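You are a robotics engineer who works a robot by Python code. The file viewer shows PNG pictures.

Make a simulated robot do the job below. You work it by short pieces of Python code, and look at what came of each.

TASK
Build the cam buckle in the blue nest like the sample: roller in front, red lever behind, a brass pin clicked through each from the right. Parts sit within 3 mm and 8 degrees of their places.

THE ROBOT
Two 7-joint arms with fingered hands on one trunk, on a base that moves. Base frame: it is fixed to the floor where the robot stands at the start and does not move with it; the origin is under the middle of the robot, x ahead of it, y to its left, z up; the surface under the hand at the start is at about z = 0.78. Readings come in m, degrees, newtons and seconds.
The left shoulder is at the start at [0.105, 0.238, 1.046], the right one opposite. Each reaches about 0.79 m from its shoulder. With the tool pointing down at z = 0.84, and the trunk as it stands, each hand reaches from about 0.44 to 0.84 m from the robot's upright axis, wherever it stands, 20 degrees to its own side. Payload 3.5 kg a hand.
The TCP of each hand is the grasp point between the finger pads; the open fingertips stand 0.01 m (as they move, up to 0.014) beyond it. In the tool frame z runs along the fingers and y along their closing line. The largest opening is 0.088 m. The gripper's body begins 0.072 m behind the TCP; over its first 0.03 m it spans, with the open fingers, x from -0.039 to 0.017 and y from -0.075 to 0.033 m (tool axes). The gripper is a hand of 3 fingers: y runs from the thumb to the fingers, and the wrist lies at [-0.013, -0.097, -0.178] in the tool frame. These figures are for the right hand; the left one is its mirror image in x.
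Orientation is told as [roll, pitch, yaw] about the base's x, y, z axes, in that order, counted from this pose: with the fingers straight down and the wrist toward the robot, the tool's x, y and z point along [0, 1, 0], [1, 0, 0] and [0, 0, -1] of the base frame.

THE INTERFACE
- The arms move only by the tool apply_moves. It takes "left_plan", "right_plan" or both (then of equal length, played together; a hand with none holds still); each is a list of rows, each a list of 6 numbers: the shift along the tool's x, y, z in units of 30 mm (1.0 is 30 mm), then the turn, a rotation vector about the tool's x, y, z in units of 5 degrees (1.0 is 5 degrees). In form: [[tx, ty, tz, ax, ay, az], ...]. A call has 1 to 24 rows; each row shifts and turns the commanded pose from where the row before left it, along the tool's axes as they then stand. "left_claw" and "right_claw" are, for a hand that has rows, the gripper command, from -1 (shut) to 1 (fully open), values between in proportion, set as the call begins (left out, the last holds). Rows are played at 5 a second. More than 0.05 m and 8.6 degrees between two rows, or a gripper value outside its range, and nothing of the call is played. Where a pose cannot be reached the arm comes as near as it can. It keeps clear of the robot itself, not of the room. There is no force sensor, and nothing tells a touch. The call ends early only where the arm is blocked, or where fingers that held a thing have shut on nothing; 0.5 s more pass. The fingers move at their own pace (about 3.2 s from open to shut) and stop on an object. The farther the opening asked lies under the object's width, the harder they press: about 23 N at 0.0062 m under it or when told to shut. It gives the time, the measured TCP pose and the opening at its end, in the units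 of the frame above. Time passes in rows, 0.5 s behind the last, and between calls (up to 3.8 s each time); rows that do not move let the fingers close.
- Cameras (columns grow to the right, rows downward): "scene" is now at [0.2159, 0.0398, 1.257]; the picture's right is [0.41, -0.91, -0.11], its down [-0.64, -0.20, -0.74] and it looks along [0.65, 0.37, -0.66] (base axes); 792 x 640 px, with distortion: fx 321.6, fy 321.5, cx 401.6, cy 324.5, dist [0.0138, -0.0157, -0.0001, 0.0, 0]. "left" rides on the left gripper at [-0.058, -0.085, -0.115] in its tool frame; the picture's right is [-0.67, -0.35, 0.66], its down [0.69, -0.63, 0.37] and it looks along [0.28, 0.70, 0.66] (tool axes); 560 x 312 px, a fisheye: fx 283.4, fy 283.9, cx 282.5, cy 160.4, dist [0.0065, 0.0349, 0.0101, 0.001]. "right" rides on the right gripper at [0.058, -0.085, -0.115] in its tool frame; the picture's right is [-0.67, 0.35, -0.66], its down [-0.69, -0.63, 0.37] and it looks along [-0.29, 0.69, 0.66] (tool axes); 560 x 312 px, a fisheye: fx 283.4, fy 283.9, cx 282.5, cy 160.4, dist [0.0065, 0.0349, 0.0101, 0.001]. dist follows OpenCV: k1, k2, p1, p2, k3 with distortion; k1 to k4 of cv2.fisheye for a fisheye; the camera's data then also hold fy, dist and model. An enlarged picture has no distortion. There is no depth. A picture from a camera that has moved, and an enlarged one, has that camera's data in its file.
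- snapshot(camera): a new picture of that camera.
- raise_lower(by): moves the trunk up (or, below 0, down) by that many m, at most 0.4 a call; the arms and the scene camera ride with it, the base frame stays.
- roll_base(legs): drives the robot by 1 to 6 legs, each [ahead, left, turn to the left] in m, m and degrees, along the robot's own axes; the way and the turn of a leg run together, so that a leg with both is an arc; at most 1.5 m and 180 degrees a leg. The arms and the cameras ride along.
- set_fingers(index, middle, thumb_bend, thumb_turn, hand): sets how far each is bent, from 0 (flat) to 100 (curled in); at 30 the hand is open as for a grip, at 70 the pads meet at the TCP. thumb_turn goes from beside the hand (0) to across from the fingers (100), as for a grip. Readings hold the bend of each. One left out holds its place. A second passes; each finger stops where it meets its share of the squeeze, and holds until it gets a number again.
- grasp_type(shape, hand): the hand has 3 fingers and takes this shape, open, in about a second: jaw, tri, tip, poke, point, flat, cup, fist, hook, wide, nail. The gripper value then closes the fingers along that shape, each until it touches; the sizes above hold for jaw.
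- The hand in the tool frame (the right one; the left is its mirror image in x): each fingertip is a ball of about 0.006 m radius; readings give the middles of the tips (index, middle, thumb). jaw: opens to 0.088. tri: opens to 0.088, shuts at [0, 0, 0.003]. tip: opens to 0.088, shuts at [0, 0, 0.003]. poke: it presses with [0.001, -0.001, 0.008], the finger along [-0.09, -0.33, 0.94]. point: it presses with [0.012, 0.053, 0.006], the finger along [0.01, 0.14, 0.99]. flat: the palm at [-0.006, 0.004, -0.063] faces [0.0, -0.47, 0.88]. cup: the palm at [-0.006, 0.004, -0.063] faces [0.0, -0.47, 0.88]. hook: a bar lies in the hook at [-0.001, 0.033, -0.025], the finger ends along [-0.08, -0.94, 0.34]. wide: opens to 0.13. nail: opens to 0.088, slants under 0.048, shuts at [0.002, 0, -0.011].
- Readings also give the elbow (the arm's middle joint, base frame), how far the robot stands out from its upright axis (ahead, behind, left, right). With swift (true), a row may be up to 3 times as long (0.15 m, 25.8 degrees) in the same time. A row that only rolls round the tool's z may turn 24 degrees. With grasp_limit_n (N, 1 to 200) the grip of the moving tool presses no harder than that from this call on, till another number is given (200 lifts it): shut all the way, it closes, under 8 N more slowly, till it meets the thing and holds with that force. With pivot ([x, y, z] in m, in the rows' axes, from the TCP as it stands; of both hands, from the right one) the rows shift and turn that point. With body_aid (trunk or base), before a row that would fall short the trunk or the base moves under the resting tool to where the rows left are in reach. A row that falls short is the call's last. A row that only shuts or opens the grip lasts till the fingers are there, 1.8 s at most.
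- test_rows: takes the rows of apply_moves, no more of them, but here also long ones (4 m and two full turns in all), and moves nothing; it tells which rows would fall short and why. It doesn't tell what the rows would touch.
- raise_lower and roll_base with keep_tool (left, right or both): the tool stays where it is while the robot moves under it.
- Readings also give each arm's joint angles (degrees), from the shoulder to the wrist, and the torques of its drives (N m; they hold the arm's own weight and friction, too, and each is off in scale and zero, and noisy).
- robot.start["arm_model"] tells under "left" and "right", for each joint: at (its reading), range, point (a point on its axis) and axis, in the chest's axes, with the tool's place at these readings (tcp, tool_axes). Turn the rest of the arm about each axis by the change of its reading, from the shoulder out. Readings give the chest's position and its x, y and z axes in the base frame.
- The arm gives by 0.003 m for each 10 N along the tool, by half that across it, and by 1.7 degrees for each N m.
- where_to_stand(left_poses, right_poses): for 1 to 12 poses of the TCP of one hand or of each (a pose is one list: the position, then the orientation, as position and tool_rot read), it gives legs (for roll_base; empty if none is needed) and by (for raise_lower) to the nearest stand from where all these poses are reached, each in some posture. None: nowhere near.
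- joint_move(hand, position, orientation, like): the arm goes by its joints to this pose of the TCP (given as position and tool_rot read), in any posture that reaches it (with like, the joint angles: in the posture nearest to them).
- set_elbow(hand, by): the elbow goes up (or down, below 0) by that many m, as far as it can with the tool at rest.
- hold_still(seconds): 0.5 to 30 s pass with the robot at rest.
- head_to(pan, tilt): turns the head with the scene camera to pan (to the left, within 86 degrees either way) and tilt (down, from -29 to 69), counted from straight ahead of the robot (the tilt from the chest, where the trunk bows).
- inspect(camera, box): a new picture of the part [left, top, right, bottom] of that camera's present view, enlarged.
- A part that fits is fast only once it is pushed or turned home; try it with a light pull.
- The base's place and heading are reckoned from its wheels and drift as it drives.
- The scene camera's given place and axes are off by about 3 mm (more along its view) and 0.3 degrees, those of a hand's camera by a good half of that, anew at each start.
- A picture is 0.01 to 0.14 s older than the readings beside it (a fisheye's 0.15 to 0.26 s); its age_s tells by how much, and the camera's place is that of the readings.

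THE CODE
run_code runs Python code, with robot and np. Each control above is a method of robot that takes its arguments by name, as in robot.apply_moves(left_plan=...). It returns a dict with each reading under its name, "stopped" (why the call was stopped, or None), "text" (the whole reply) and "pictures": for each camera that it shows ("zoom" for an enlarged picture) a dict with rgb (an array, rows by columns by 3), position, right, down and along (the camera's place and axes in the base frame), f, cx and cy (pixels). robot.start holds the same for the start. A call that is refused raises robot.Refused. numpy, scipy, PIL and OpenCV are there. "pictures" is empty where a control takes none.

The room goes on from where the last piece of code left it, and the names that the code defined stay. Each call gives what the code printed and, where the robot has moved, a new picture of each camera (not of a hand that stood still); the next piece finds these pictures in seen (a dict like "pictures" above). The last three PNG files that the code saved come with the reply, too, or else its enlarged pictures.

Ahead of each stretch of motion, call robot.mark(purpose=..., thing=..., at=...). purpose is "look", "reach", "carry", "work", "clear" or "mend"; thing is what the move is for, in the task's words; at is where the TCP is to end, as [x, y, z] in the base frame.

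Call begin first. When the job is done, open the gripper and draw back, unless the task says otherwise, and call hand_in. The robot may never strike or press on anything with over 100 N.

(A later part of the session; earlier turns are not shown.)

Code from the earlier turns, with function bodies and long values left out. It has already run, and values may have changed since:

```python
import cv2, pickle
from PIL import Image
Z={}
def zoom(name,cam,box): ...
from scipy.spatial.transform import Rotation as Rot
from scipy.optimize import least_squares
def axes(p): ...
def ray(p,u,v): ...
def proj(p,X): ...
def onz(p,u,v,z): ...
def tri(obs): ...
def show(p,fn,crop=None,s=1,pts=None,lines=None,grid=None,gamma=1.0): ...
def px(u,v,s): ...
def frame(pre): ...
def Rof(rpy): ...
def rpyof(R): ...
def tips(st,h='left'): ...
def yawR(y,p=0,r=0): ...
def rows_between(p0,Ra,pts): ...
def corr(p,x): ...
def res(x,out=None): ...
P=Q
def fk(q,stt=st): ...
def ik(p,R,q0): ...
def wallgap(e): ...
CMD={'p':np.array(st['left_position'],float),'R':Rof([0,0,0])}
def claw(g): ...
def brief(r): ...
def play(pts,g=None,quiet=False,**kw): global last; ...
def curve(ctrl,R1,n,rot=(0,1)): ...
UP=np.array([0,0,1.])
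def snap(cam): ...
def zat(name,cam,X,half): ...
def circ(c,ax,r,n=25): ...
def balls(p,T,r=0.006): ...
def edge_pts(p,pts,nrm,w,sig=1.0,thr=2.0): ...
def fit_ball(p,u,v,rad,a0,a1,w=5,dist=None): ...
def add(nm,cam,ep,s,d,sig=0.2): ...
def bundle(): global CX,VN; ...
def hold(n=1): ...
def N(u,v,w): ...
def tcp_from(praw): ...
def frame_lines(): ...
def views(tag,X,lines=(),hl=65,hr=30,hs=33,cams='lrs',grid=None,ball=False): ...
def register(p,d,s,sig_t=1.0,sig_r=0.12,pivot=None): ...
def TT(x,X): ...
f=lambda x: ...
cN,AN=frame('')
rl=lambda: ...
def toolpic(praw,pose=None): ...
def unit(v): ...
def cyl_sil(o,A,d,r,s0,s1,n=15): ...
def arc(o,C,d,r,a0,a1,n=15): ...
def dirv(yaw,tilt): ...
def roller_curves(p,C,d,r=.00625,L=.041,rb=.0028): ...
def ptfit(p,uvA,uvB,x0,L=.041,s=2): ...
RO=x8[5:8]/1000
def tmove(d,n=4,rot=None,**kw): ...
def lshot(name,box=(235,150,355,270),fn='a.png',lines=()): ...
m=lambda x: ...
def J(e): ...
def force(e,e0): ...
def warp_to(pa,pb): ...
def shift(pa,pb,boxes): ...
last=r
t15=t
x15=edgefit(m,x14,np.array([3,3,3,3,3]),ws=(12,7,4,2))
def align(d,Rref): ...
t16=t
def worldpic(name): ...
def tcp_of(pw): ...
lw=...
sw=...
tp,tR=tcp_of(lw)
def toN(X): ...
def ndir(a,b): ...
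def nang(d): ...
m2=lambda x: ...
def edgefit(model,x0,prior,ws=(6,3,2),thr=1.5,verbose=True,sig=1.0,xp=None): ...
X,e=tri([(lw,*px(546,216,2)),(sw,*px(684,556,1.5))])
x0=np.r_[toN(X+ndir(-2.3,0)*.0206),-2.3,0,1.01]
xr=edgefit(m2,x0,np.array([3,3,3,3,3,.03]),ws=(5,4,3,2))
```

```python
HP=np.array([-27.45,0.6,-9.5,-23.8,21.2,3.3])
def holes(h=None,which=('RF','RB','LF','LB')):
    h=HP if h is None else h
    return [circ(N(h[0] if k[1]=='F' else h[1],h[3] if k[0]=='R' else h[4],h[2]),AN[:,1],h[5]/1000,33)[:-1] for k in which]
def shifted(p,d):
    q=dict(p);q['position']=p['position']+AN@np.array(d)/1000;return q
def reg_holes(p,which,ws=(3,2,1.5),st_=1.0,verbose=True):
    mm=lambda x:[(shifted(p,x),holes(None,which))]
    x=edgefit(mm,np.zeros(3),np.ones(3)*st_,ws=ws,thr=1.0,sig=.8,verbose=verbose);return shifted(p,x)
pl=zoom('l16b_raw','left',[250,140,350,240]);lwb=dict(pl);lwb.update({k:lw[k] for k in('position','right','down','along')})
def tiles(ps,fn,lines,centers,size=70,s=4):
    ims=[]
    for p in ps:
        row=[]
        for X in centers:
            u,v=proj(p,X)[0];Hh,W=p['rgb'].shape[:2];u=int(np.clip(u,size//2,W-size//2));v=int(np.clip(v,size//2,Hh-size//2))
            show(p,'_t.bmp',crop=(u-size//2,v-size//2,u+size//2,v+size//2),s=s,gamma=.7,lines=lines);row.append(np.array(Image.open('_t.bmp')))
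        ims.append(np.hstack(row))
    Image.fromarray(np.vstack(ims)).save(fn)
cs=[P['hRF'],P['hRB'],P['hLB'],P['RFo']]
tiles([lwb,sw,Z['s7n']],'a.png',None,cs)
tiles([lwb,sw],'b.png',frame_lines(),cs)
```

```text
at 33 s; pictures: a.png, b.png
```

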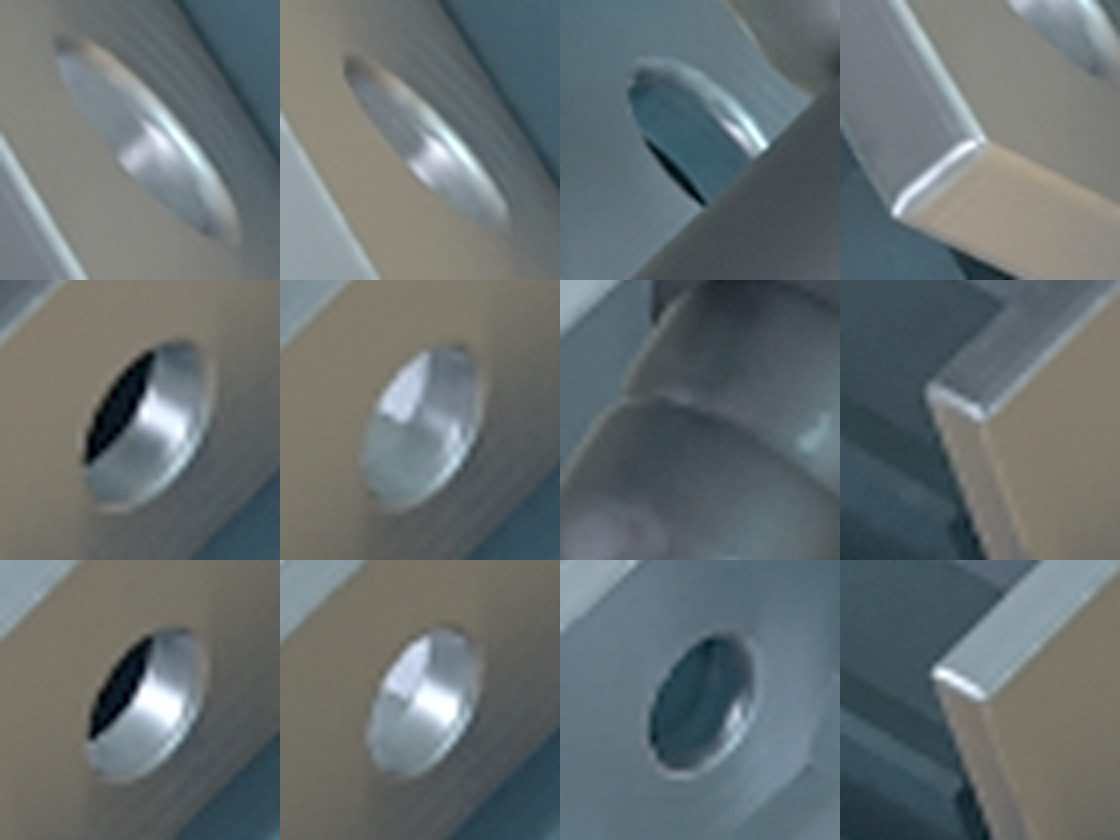

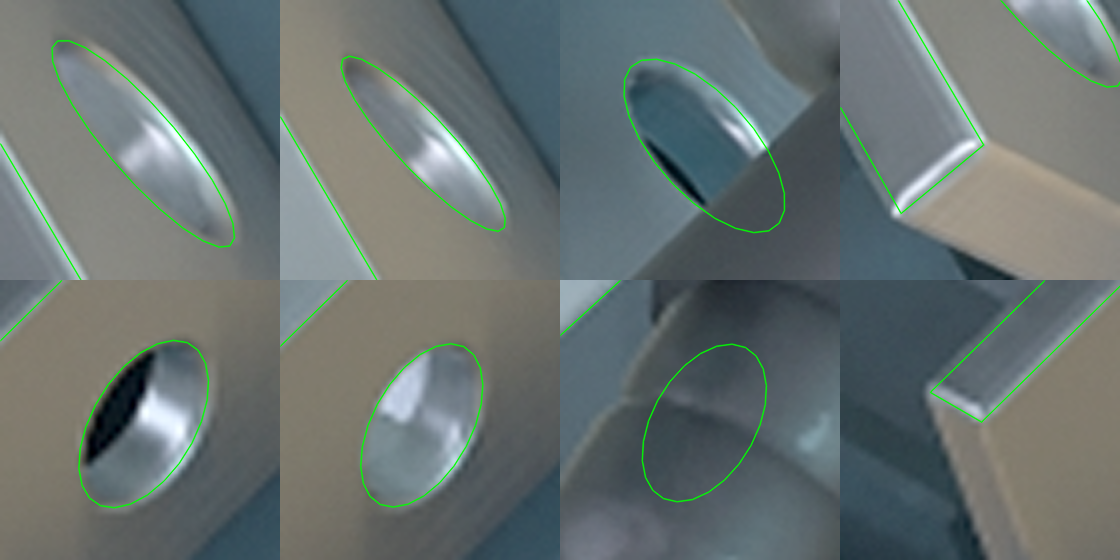

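```python
RO=RO*1.01
t16['mask']=lw['mask'];t=t16
x16=edgefit(m,x15+[.5,.8,1,-2,0],np.array([3,3,3,3,3]),ws=(7,4,2))
tb=toolpic(pl);t=tb
def remask(pa,pb): 
    s=pb['f']/pa['f'];return [(np.array(q)-[pa['cx'],pa['cy']])*s+[pb['cx'],pb['cy']] for q in pa['mask']]
tb['mask']=remask(t16,tb);x16b=edgefit(m,x16,np.array([3,3,3,3,3]),ws=(4,2))
for x_ in (x16,x16b): print('left alone',toN(tp+tR@x_[:3]/1000),nang(tR@dirv(*x_[3:5])))
ms=lambda x:[(sw,roller_curves(sw,N(*x[:3]),ndir(*x[3:5]),*RO))]
xs=edgefit(ms,xr[:5],np.array([3,3,.1,3,3]),ws=(4,2))
print(shift(t15,t16,[(125,45,165,80),(235,300,285,355),(120,100,160,130),(175,240,230,270),(250,85,295,130)]))
```

```text
fit [ -1.228  -2.29  -12.392  -0.009  -0.045] sd [0.1  0.24 0.29 0.14 0.17] n [(76, 111)] med px 0.04
fit [ -1.213  -2.228 -12.355   0.027  -0.053] sd [0.06 0.14 0.17 0.09 0.1 ] n [(77, 111)] med px 0.05
left alone [-28.9348  -2.0844  12.9987] [-2.6859  0.5084]
left alone [-28.8743  -2.0655  12.9618] [-2.6494  0.5171]
fit [-27.265  -1.51   11.898  -2.28   -0.007] sd [0.05 0.09 0.1  0.06 0.1 ] n [(88, 111)] med px 0.24
[(array([-1.79,  0.97]), 0.05), (array([0.6 , 0.22]), 0.54), (array([0.48, 0.6 ]), 0.87), (array([1.04, 0.  ]), 0.75), (array([0.48, 0.15]), 0.85)]
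at 33 s; pictures: none, as the robot has not moved
```

```python
def nmove(d,n=3,rot=(0,0,0),about=None,via=(),**kw):
    Rw=AN@Rot.from_rotvec(rot,degrees=True).as_matrix()@AN.T
    c=CMD['p'] if about is None else CMD['p']+CMD['R']@np.array(about)/1000
    tgt=c+Rw@(CMD['p']-c)+AN@np.array(d)/1000
    return play(curve([tgt+AN@np.array(v)/1000 for v in via]+[tgt],Rw@CMD['R'],n),**kw)
OFF=tp+AN@np.array([1.2,.6,-1.4])/1000-CMD['p'];CMD['p']=CMD['p']+OFF;print(OFF)
r=nmove([0,1.5,-3.7],3,rot=(-.2,0,-2.4),about=x16[:3])
def nestviews(tag,X=None,box=(235,130,365,260),hs=30):
    p=zoom('l'+tag+'_raw','left',list(box));a,b=tcp_from(p);Rm=Rot.from_matrix([b,Rof(last['left_tool_rot'])]).mean().as_matrix()
    lw=toolpic(p,((a+np.array(last['left_position'])+2*CMD['p'])/4,Rm));sw=zat('s'+tag,'scene',N(-20,0,0) if X is None else X,hs)
    return lw,sw
lw,sw=nestviews('17')
show(lw,'a.png',s=2,gamma=.6,lines=frame_lines());show(sw,'b.png',s=1.5,gamma=.6,lines=frame_lines())
```

```text
[-0.0002 -0.0016 -0.0003]
stopped None t 33.8 pos [0.5878, 0.2823, 0.8303] rot [0.1, 0.3, -12.1] gap 0.0079 bend [74.0, 100.0, 50.0, 100.0]
 cmd [0.5881 0.2821 0.8308] [  0.1   -0.   -12.29] err mm [-0.3  0.2 -0.5]
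 tips [[-0.003, 0.0094, -0.0107], [0.0073, -0.0018, -0.0474], [-0.0018, -0.012, -0.0113]] elbow [0.2544, 0.4703, 0.9925] wall 0.099
 q [20.5, 81.0, -4.8, 122.7, 84.2, -73.5, 51.2] tau [4.71, 8.96, 7.56, 0.59, -0.24, 0.3, 0.04] chest [0.1471, -0.0594, 1.0511] base [0.0954, -0.061, 0.0]
at 34 s; pictures: scene, left, a.png, b.png
```

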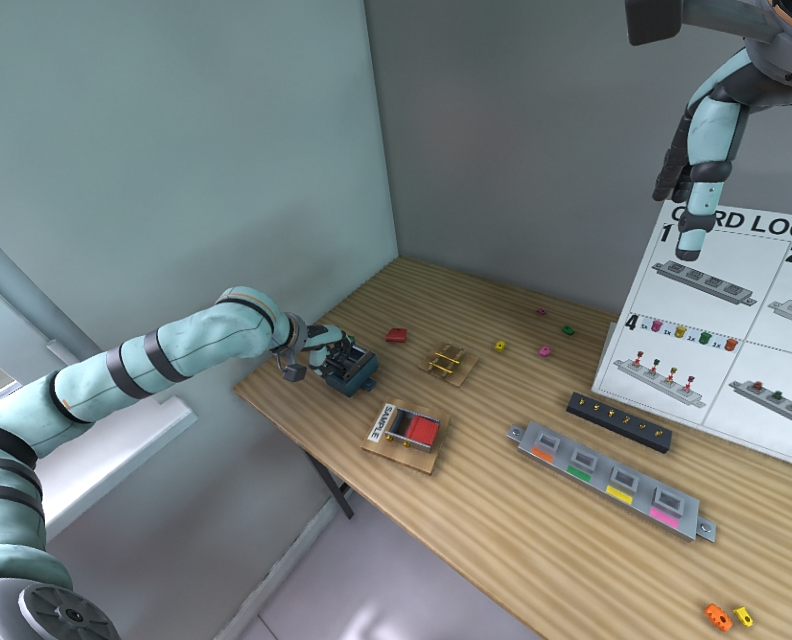

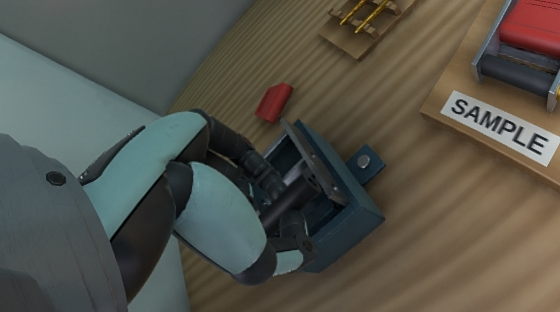

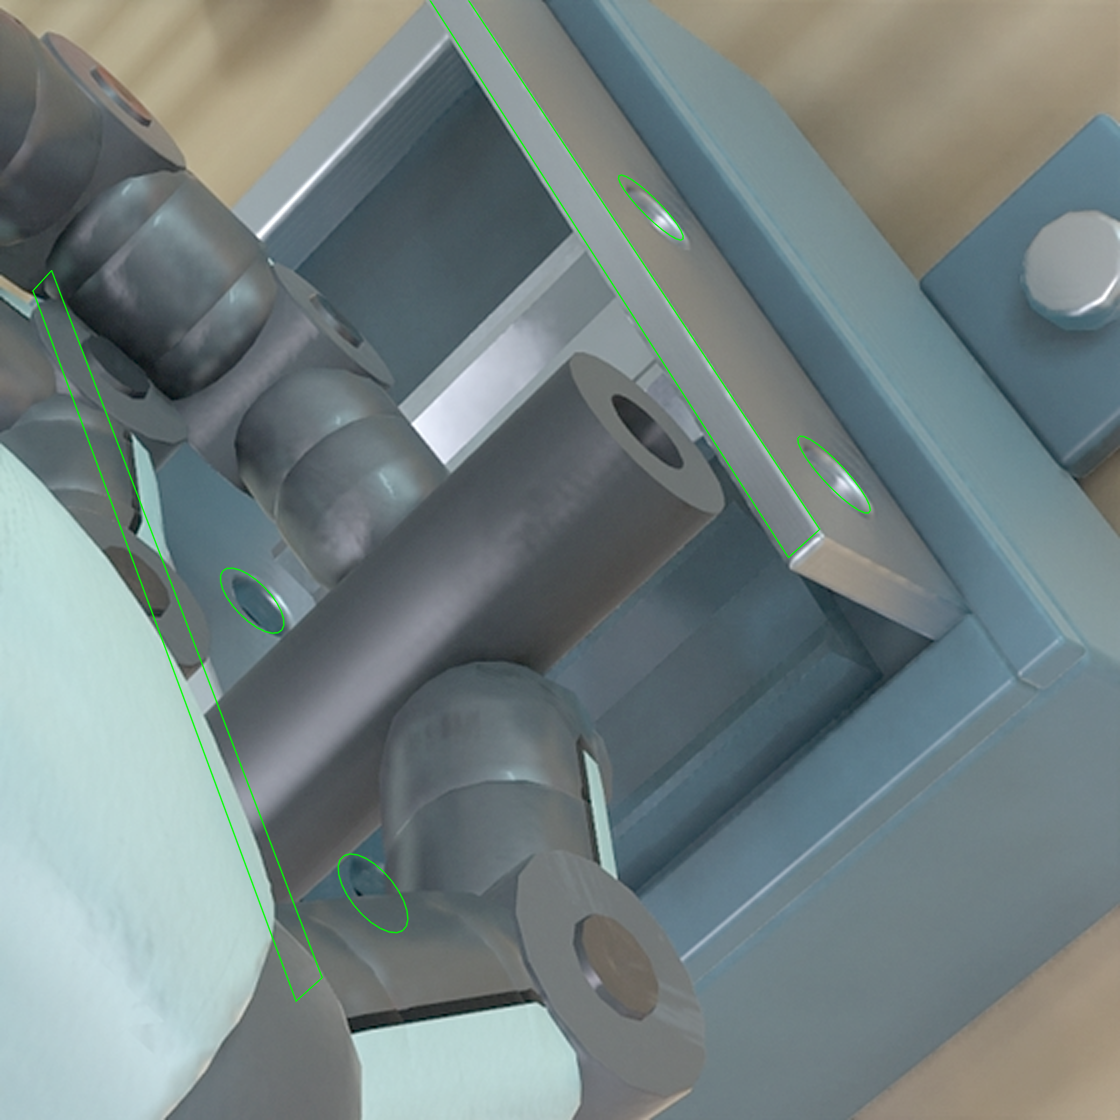

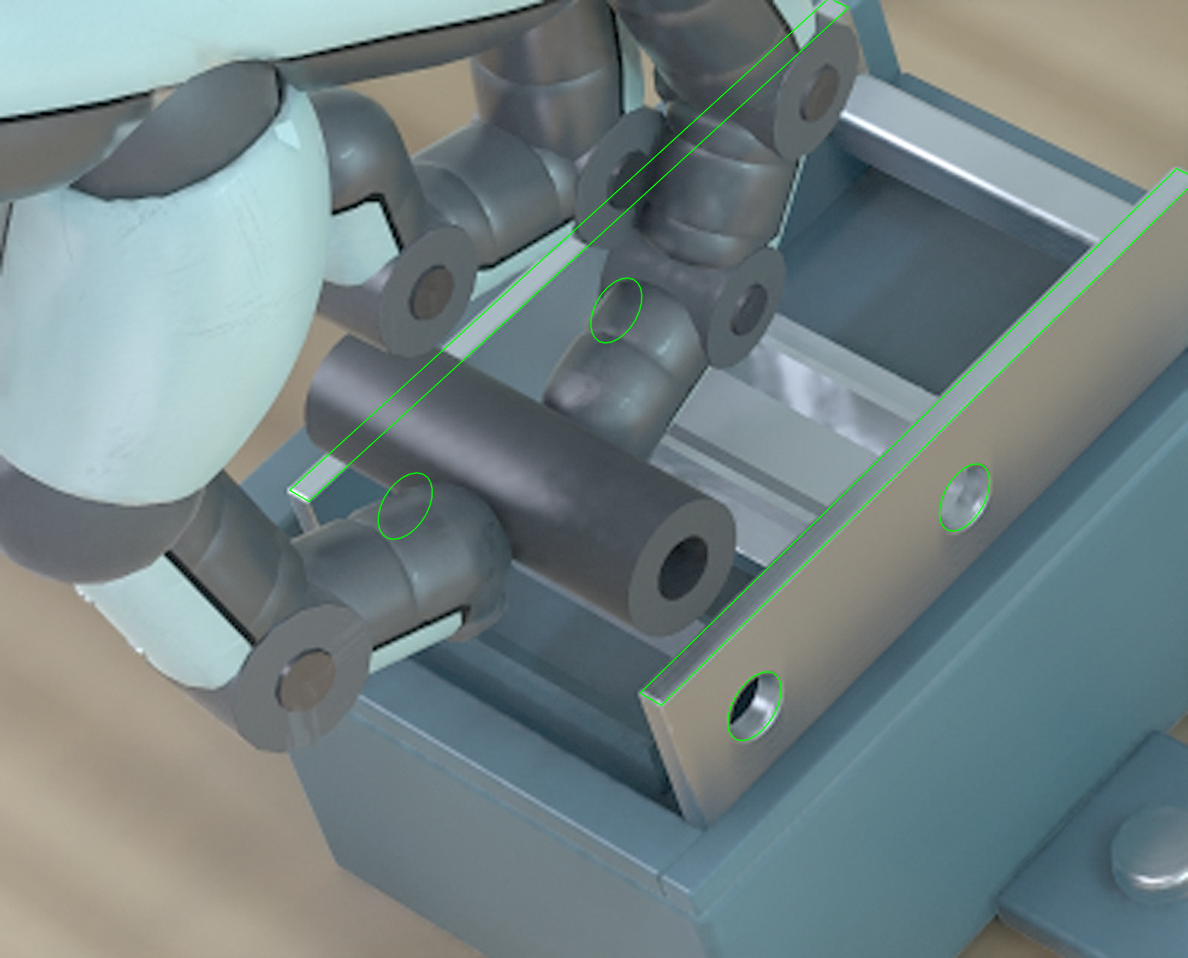

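```python
lw=register(lw,[('hRF',(838,481)),('hRB',(653,214)),('hLB',(259,604)),('RFi',(790,566)),('RFo',(822,538))],2,sig_t=.6,sig_r=.06)
sw=register(sw,[('hRF',(756,707)),('hRB',(966,498)),('RFi',(639,693)),('RFo',(663,707)),('LFo',(287,490))],1.5,sig_t=.5,sig_r=.03)
X,e=tri([(lw,*px(648,432,2)),(sw,*px(683,567,1.5))]);print('right end',toN(X),e)
lw['mask']=remask(t16,lw);sw['mask']=[np.array([(385,485),(450,470),(505,505),(520,570),(380,600)])/1.5,np.array([(345,320),(380,355),(430,365),(470,330)])/1.5]
xr=edgefit(m2,np.r_[toN(X+ndir(0,0)*.0206),0,0,1.0],np.array([3,3,3,3,3,.03]),ws=(5,4,3,2))
t=toolpic(Z['l17_raw']);t['mask']=lw['mask'];x17=edgefit(m,x16,np.array([3,3,3,3,3]),ws=(5,2));tp,tR=tcp_of(lw)
print('left alone',toN(tp+tR@x17[:3]/1000),nang(tR@dirv(*x17[3:5])))
```

```text
reg [-0.26 -0.56 -0.5  -0.01 -0.03 -0.  ] res mm [-0.06  0.03  0.09  0.03 -0.2   0.14  0.07 -0.14  0.07 -0.09]
reg [-0.09 -0.05  0.27  0.    0.    0.  ] res mm [-0.14 -0.01 -0.13  0.01  0.18  0.01 -0.13 -0.08  0.22  0.07]
right end [-27.5344 -20.6292   7.831 ] [0.01, 0.01]
fit [-27.661  -0.163   7.943  -0.117  -0.048   0.996] sd [0.03 0.04 0.05 0.06 0.09 0.  ] n [(75, 111), (88, 111)] med px 0.29
fit [ -1.158  -2.091 -12.161  -0.017  -0.009] sd [0.09 0.22 0.26 0.12 0.14] n [(76, 111)] med px 0.06
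left alone [-27.6486  -0.0501   8.0368] [-0.2717  0.1266]
at 34 s; pictures: none, as the robot has not moved
```

```python
e0=last
r=nmove([0.1,0.1,-4.5],3)
def inhand(tag,x0,box=(235,130,365,260)):
    global t
    t=toolpic(zoom('l'+tag+'_raw','left',list(box)));t['mask']=remask(t16,t);return edgefit(m,x0,np.array([3,3,3,3,3]),ws=(8,4,2))
x18=inhand('18',x17)
if abs(x18[4]-x17[4])<1.2 and abs(x18[3]-x17[3])<1.2:
    r=nmove([0,0,-9.3],4); x18=inhand('19',x18)
print(force(last,e0))
lw,sw=nestviews('19')
show(lw,'a.png',s=2,gamma=.6,lines=frame_lines());show(sw,'b.png',s=1.5,gamma=.6,lines=frame_lines())
```

```text
stopped None t 34.8 pos [0.5863, 0.2817, 0.8271] rot [0.2, 0.3, -12.1] gap 0.0079 bend [74.0, 100.0, 50.0, 100.0]
 cmd [0.5882 0.2821 0.8263] [  0.1   -0.   -12.29] err mm [-1.9 -0.4  0.8]
 tips [[-0.003, 0.0094, -0.0107], [0.0073, -0.0018, -0.0474], [-0.0018, -0.012, -0.0113]] elbow [0.2537, 0.4675, 0.9872] wall 0.102
 q [20.4, 80.5, -5.2, 122.8, 83.3, -73.4, 51.3] tau [5.32, 8.99, 7.54, 0.75, -0.17, 0.26, 0.03] chest [0.1471, -0.0594, 1.0511] base [0.0954, -0.061, 0.0]
fit [ -1.073  -1.755 -12.41   -2.204   0.427] sd [0.14 0.33 0.41 0.23 0.27] n [(42, 111)] med px 0.66
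[-0.9485  0.1146  0.8649]
at 35 s; pictures: scene, left, a.png, b.png
```

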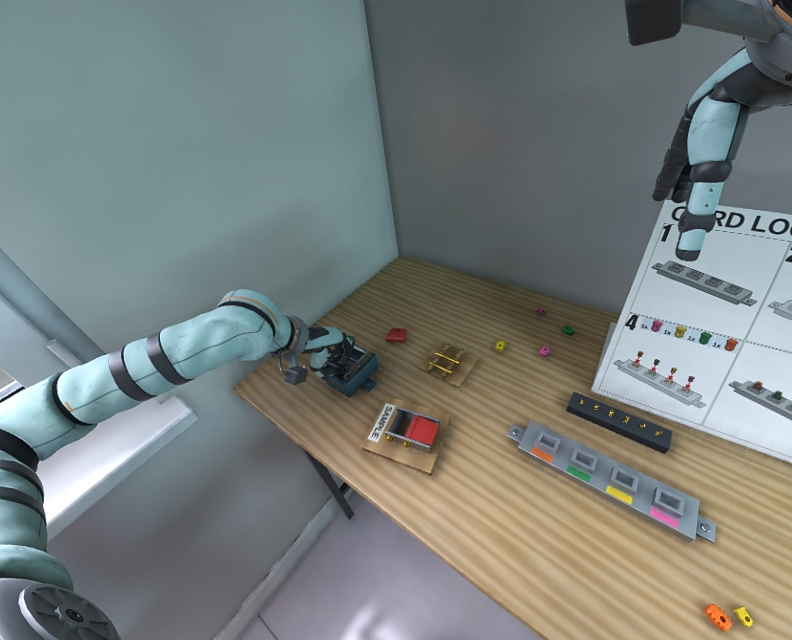

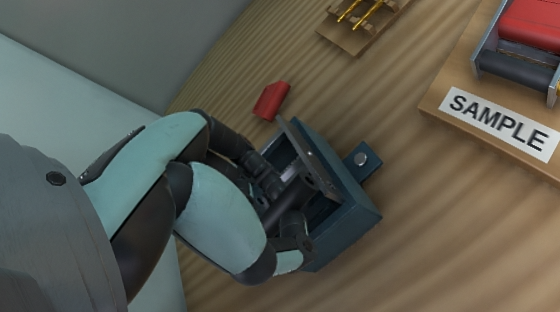

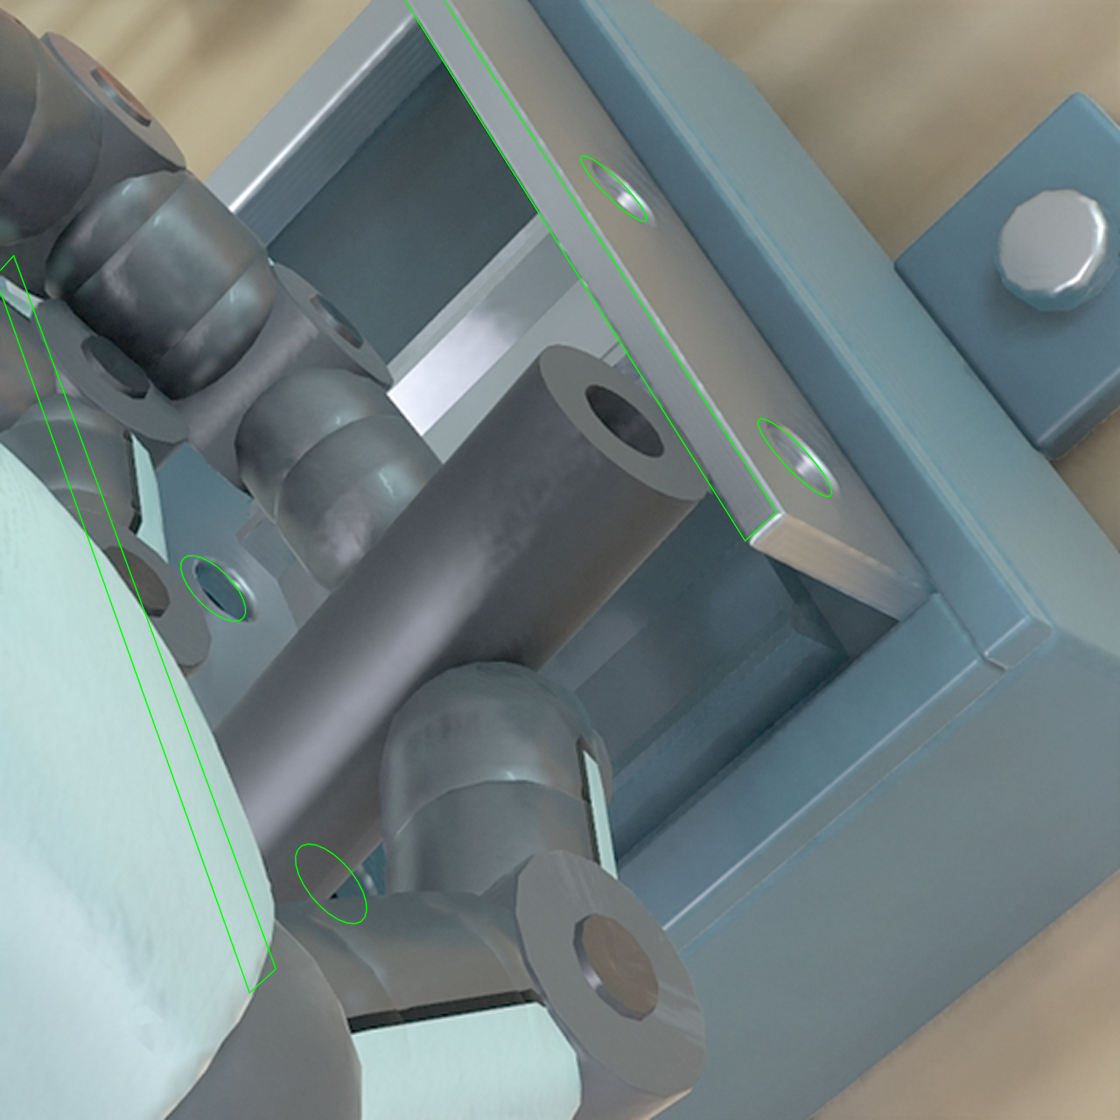

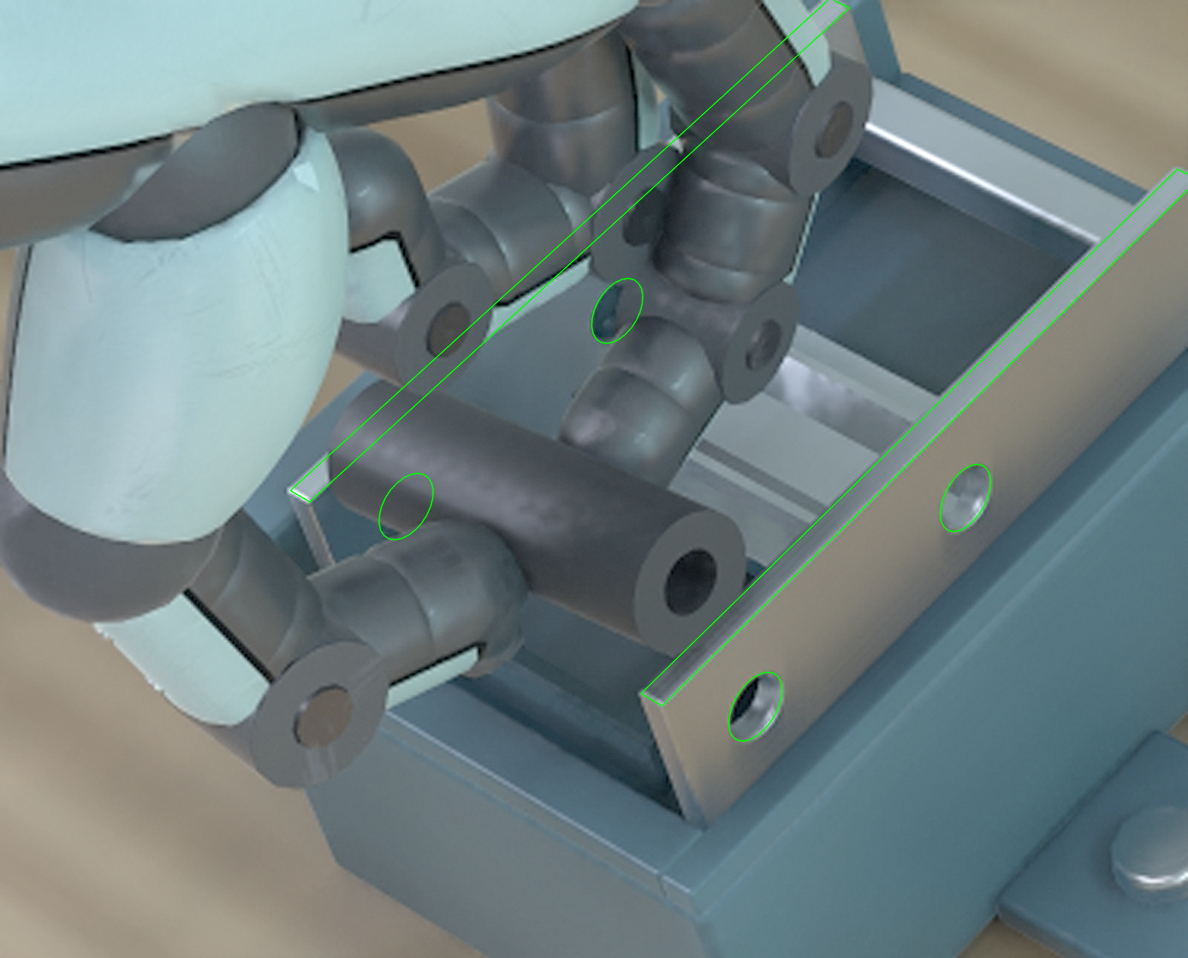

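```python
lw=register(lw,[('hRF',(803,461)),('hRB',(622,190)),('hLB',(224,589)),('RFi',(752,546)),('RFo',(785,517))],2,sig_t=.6,sig_r=.06)
SREG=[('hRF',(756,707)),('hRB',(966,498)),('RFi',(639,693)),('RFo',(663,707)),('LFo',(287,490))]
sw=register(sw,SREG,1.5,sig_t=.5,sig_r=.03)
X,e=tri([(lw,*px(625,421,2)),(sw,*px(690,581,1.5))]);print('right end',toN(X),e)
lw['mask']=remask(t16,lw)+[np.array([(620,340),(720,500),(800,480),(680,320)])/2];sw['mask']=[np.array([(395,535),(460,510),(520,545),(535,610),(380,640)])/1.5,np.array([(365,360),(400,392),(450,400),(490,360)])/1.5,np.array([(665,660),(750,580),(780,620),(690,690)])/1.5]
xr=edgefit(m2,np.r_[toN(X+ndir(0,-6.5)*.0206),0,-6.5,1.0],np.array([3,3,3,3,3,.03]),ws=(8,5,4,3,2))
tp2,tR2=tcp_of(lw);print('tcp moved',(tp2-tp)@AN*1000,rpyof(tR2))
d=tR2.T@ndir(*xr[3:5]);x19=inhand('19b',np.r_[(N(*xr[:3])-tp2)@tR2*1000,np.degrees(np.arctan(d[1:]/d[0]))])
print('left alone',toN(tp2+tR2@x19[:3]/1000),nang(tR2@dirv(*x19[3:5])))
show(lw,'a.png',s=2,gamma=.6,lines=m2(xr)[0][1]+frame_lines());show(sw,'b.png',s=1.5,gamma=.6,lines=m2(xr)[1][1]+frame_lines())
```

```text
reg [-0.53 -0.33 -0.35 -0.02 -0.04 -0.01] res mm [ 0.02 -0.01 -0.02  0.14 -0.19  0.11  0.09 -0.17  0.06 -0.09]
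reg [-0.03 -0.02  0.28  0.    0.   -0.  ] res mm [-0.14 -0.01 -0.13  0.01  0.18  0.01 -0.13 -0.08  0.22  0.07]
right end [-27.1409 -20.3071   5.3963] [0.05, 0.05]
fit [-27.24    0.365   3.285  -0.28   -5.959   1.008] sd [0.05 0.05 0.07 0.1  0.11 0.  ] n [(68, 111), (57, 111)] med px 0.33
tcp moved [-0.2106  0.0251 -3.8886] [  0.2319   0.3366 -11.9759]
fit [ -1.184  -2.17  -12.177  -0.189   6.09 ] sd [0.08 0.21 0.24 0.14 0.15] n [(75, 111)] med px 0.15
left alone [-27.9311  -0.0768   4.1637] [-0.5095 -5.8571]
at 35 s; pictures: a.png, b.png
```

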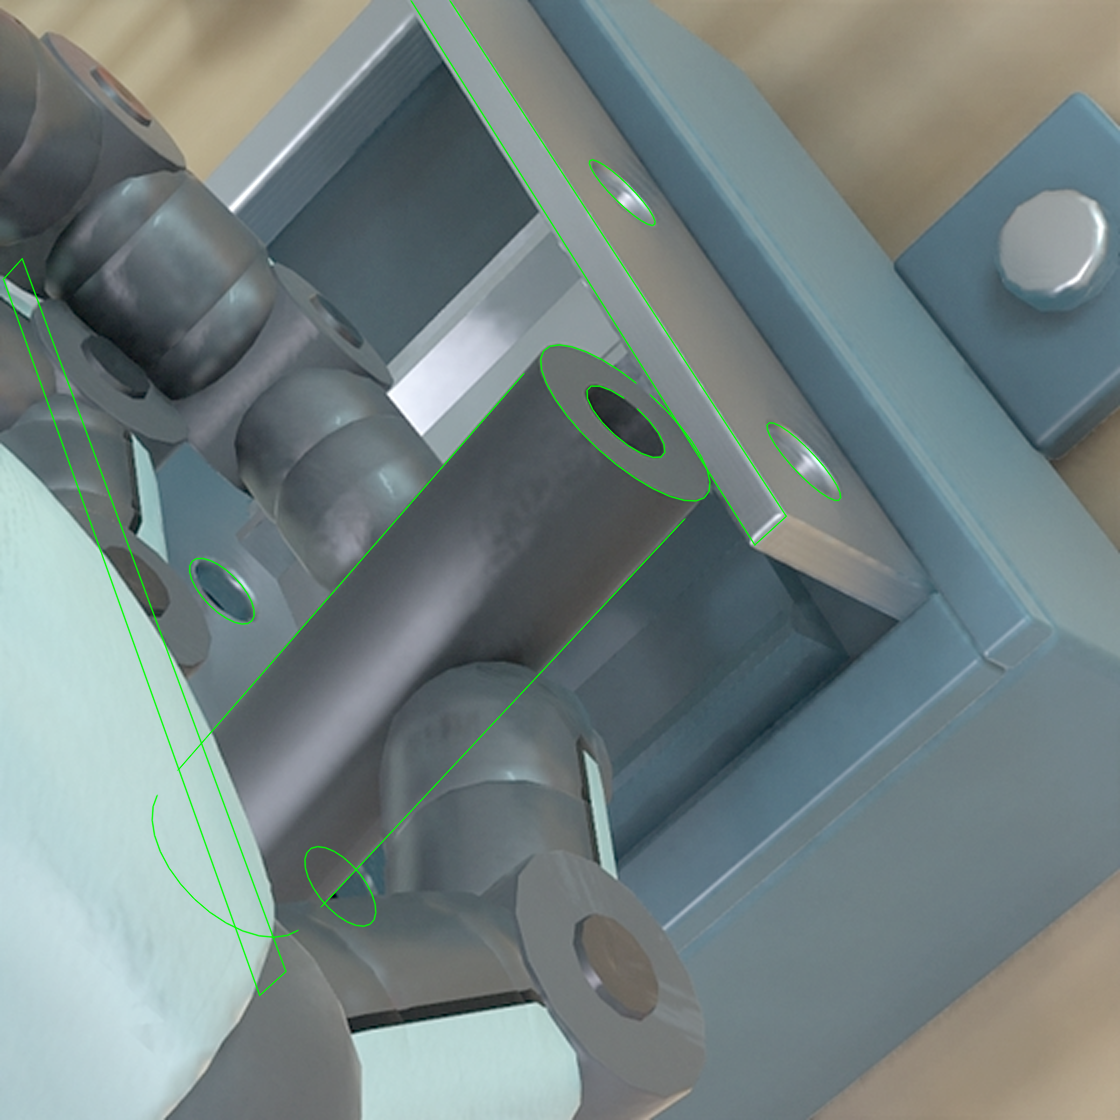

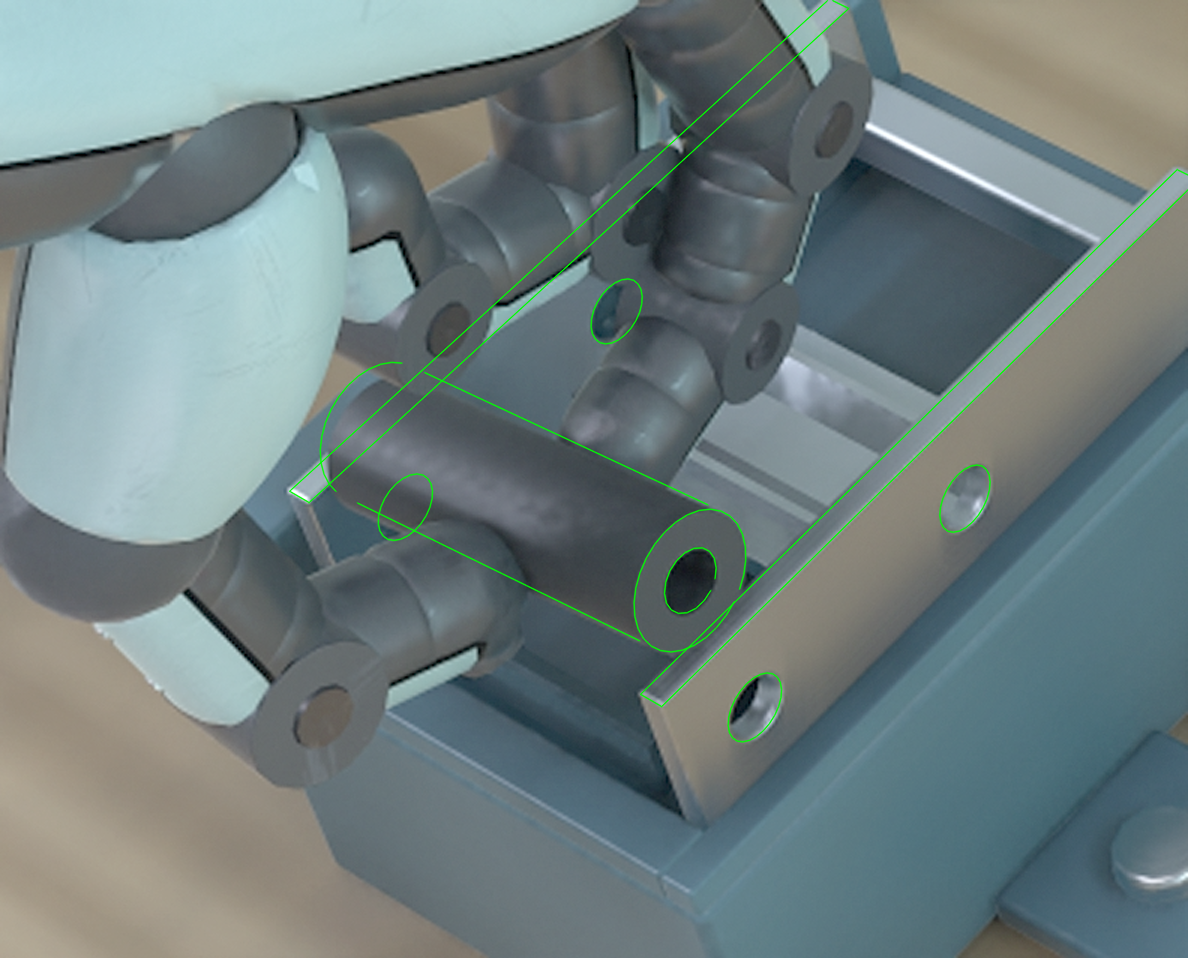

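```python
xs=edgefit(ms,np.r_[toN(X+ndir(-1,-8.5)*.0206),-1,-8.5],np.array([3,3,.2,3,3]),ws=(8,5,3,2))
show(sw,'b.png',s=1.5,gamma=.6,lines=ms(xs)[0][1]+frame_lines())
A_=N(*xs[:3])-ndir(*xs[3:5])*RO[1]/2;dn=unit(np.cross(ndir(*xs[3:5]),AN[:,0]));print('right bottom',toN(A_+dn*RO[0]),'left bottom',toN(A_+dn*RO[0]+ndir(*xs[3:5])*RO[1]))
p=zoom('tmp','left',[290,160,345,215]);show(p,'a.png',s=2,gamma=.6)
r=robot.snapshot(camera='left');print(r.keys(),r['pictures']['left']['age_s'])
```

```text
fit [-27.425  -0.015   2.561  -0.481  -7.915] sd [0.18 0.31 0.36 0.07 0.09] n [(81, 111)] med px 0.24
right bottom [-27.2531 -21.3318  -1.0081] left bottom [-27.5964  19.5188  -6.6877]
dict_keys(['stopped', 'text', 'taken', 'pictures']) 0.189
at 35 s; pictures: b.png, a.png
```

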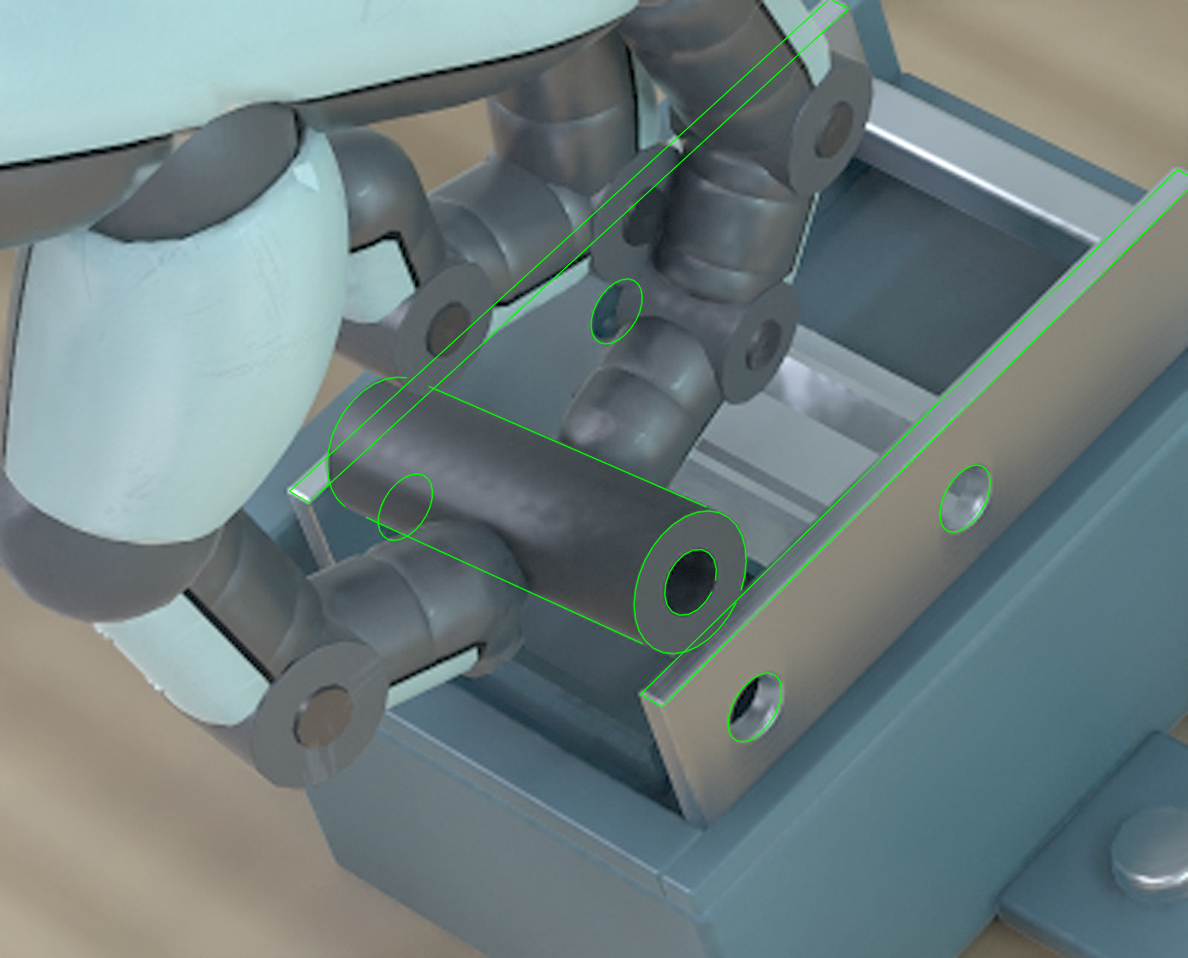

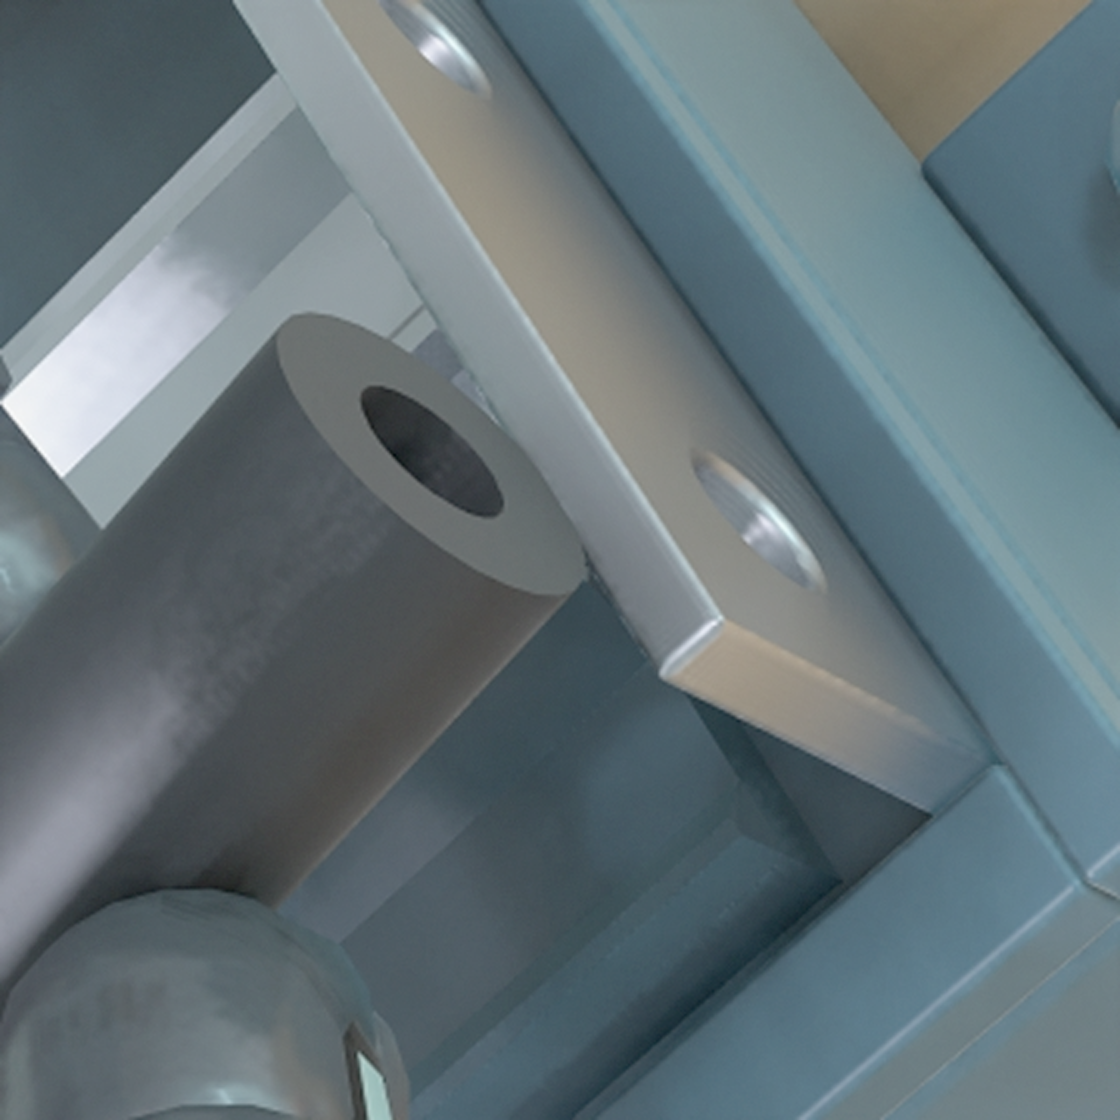

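```python
robot.mark(purpose='mend',thing='roller',at=[float(x) for x in CMD['p']+UP*.002])
r=nmove([0,0.7,2.1],5,rot=(5,0,-.3),about=x19[:3])
lw,sw=nestviews('20')
show(lw,'a.png',s=2,gamma=.6,lines=frame_lines());show(sw,'b.png',s=1.5,gamma=.6,lines=frame_lines())
x20=inhand('20b',x19+[0,0,0,0,2])
```

```text
stopped None t 36.0 pos [0.5883, 0.2839, 0.8298] rot [5.2, -0.1, -12.4] gap 0.0079 bend [74.0, 100.0, 50.0, 100.0]
 cmd [0.5886 0.2838 0.8286] [  5.1    0.01 -12.59] err mm [-0.3  0.1  1.2]
 tips [[-0.003, 0.0094, -0.0107], [0.0073, -0.0018, -0.0474], [-0.0018, -0.012, -0.0113]] elbow [0.258, 0.4693, 0.9913] wall 0.099
 q [22.1, 81.2, -7.2, 124.7, 79.5, -76.2, 53.6] tau [5.38, 9.41, 7.32, 0.71, -0.3, 0.24, 0.03] chest [0.1471, -0.0594, 1.0511] base [0.0954, -0.061, 0.0]
fit [ -1.908  -3.694 -14.225   2.495   5.343] sd [0.17 0.44 0.52 0.37 0.3 ] n [(31, 111)] med px 0.39
at 36 s; pictures: scene, left, a.png, b.png
```

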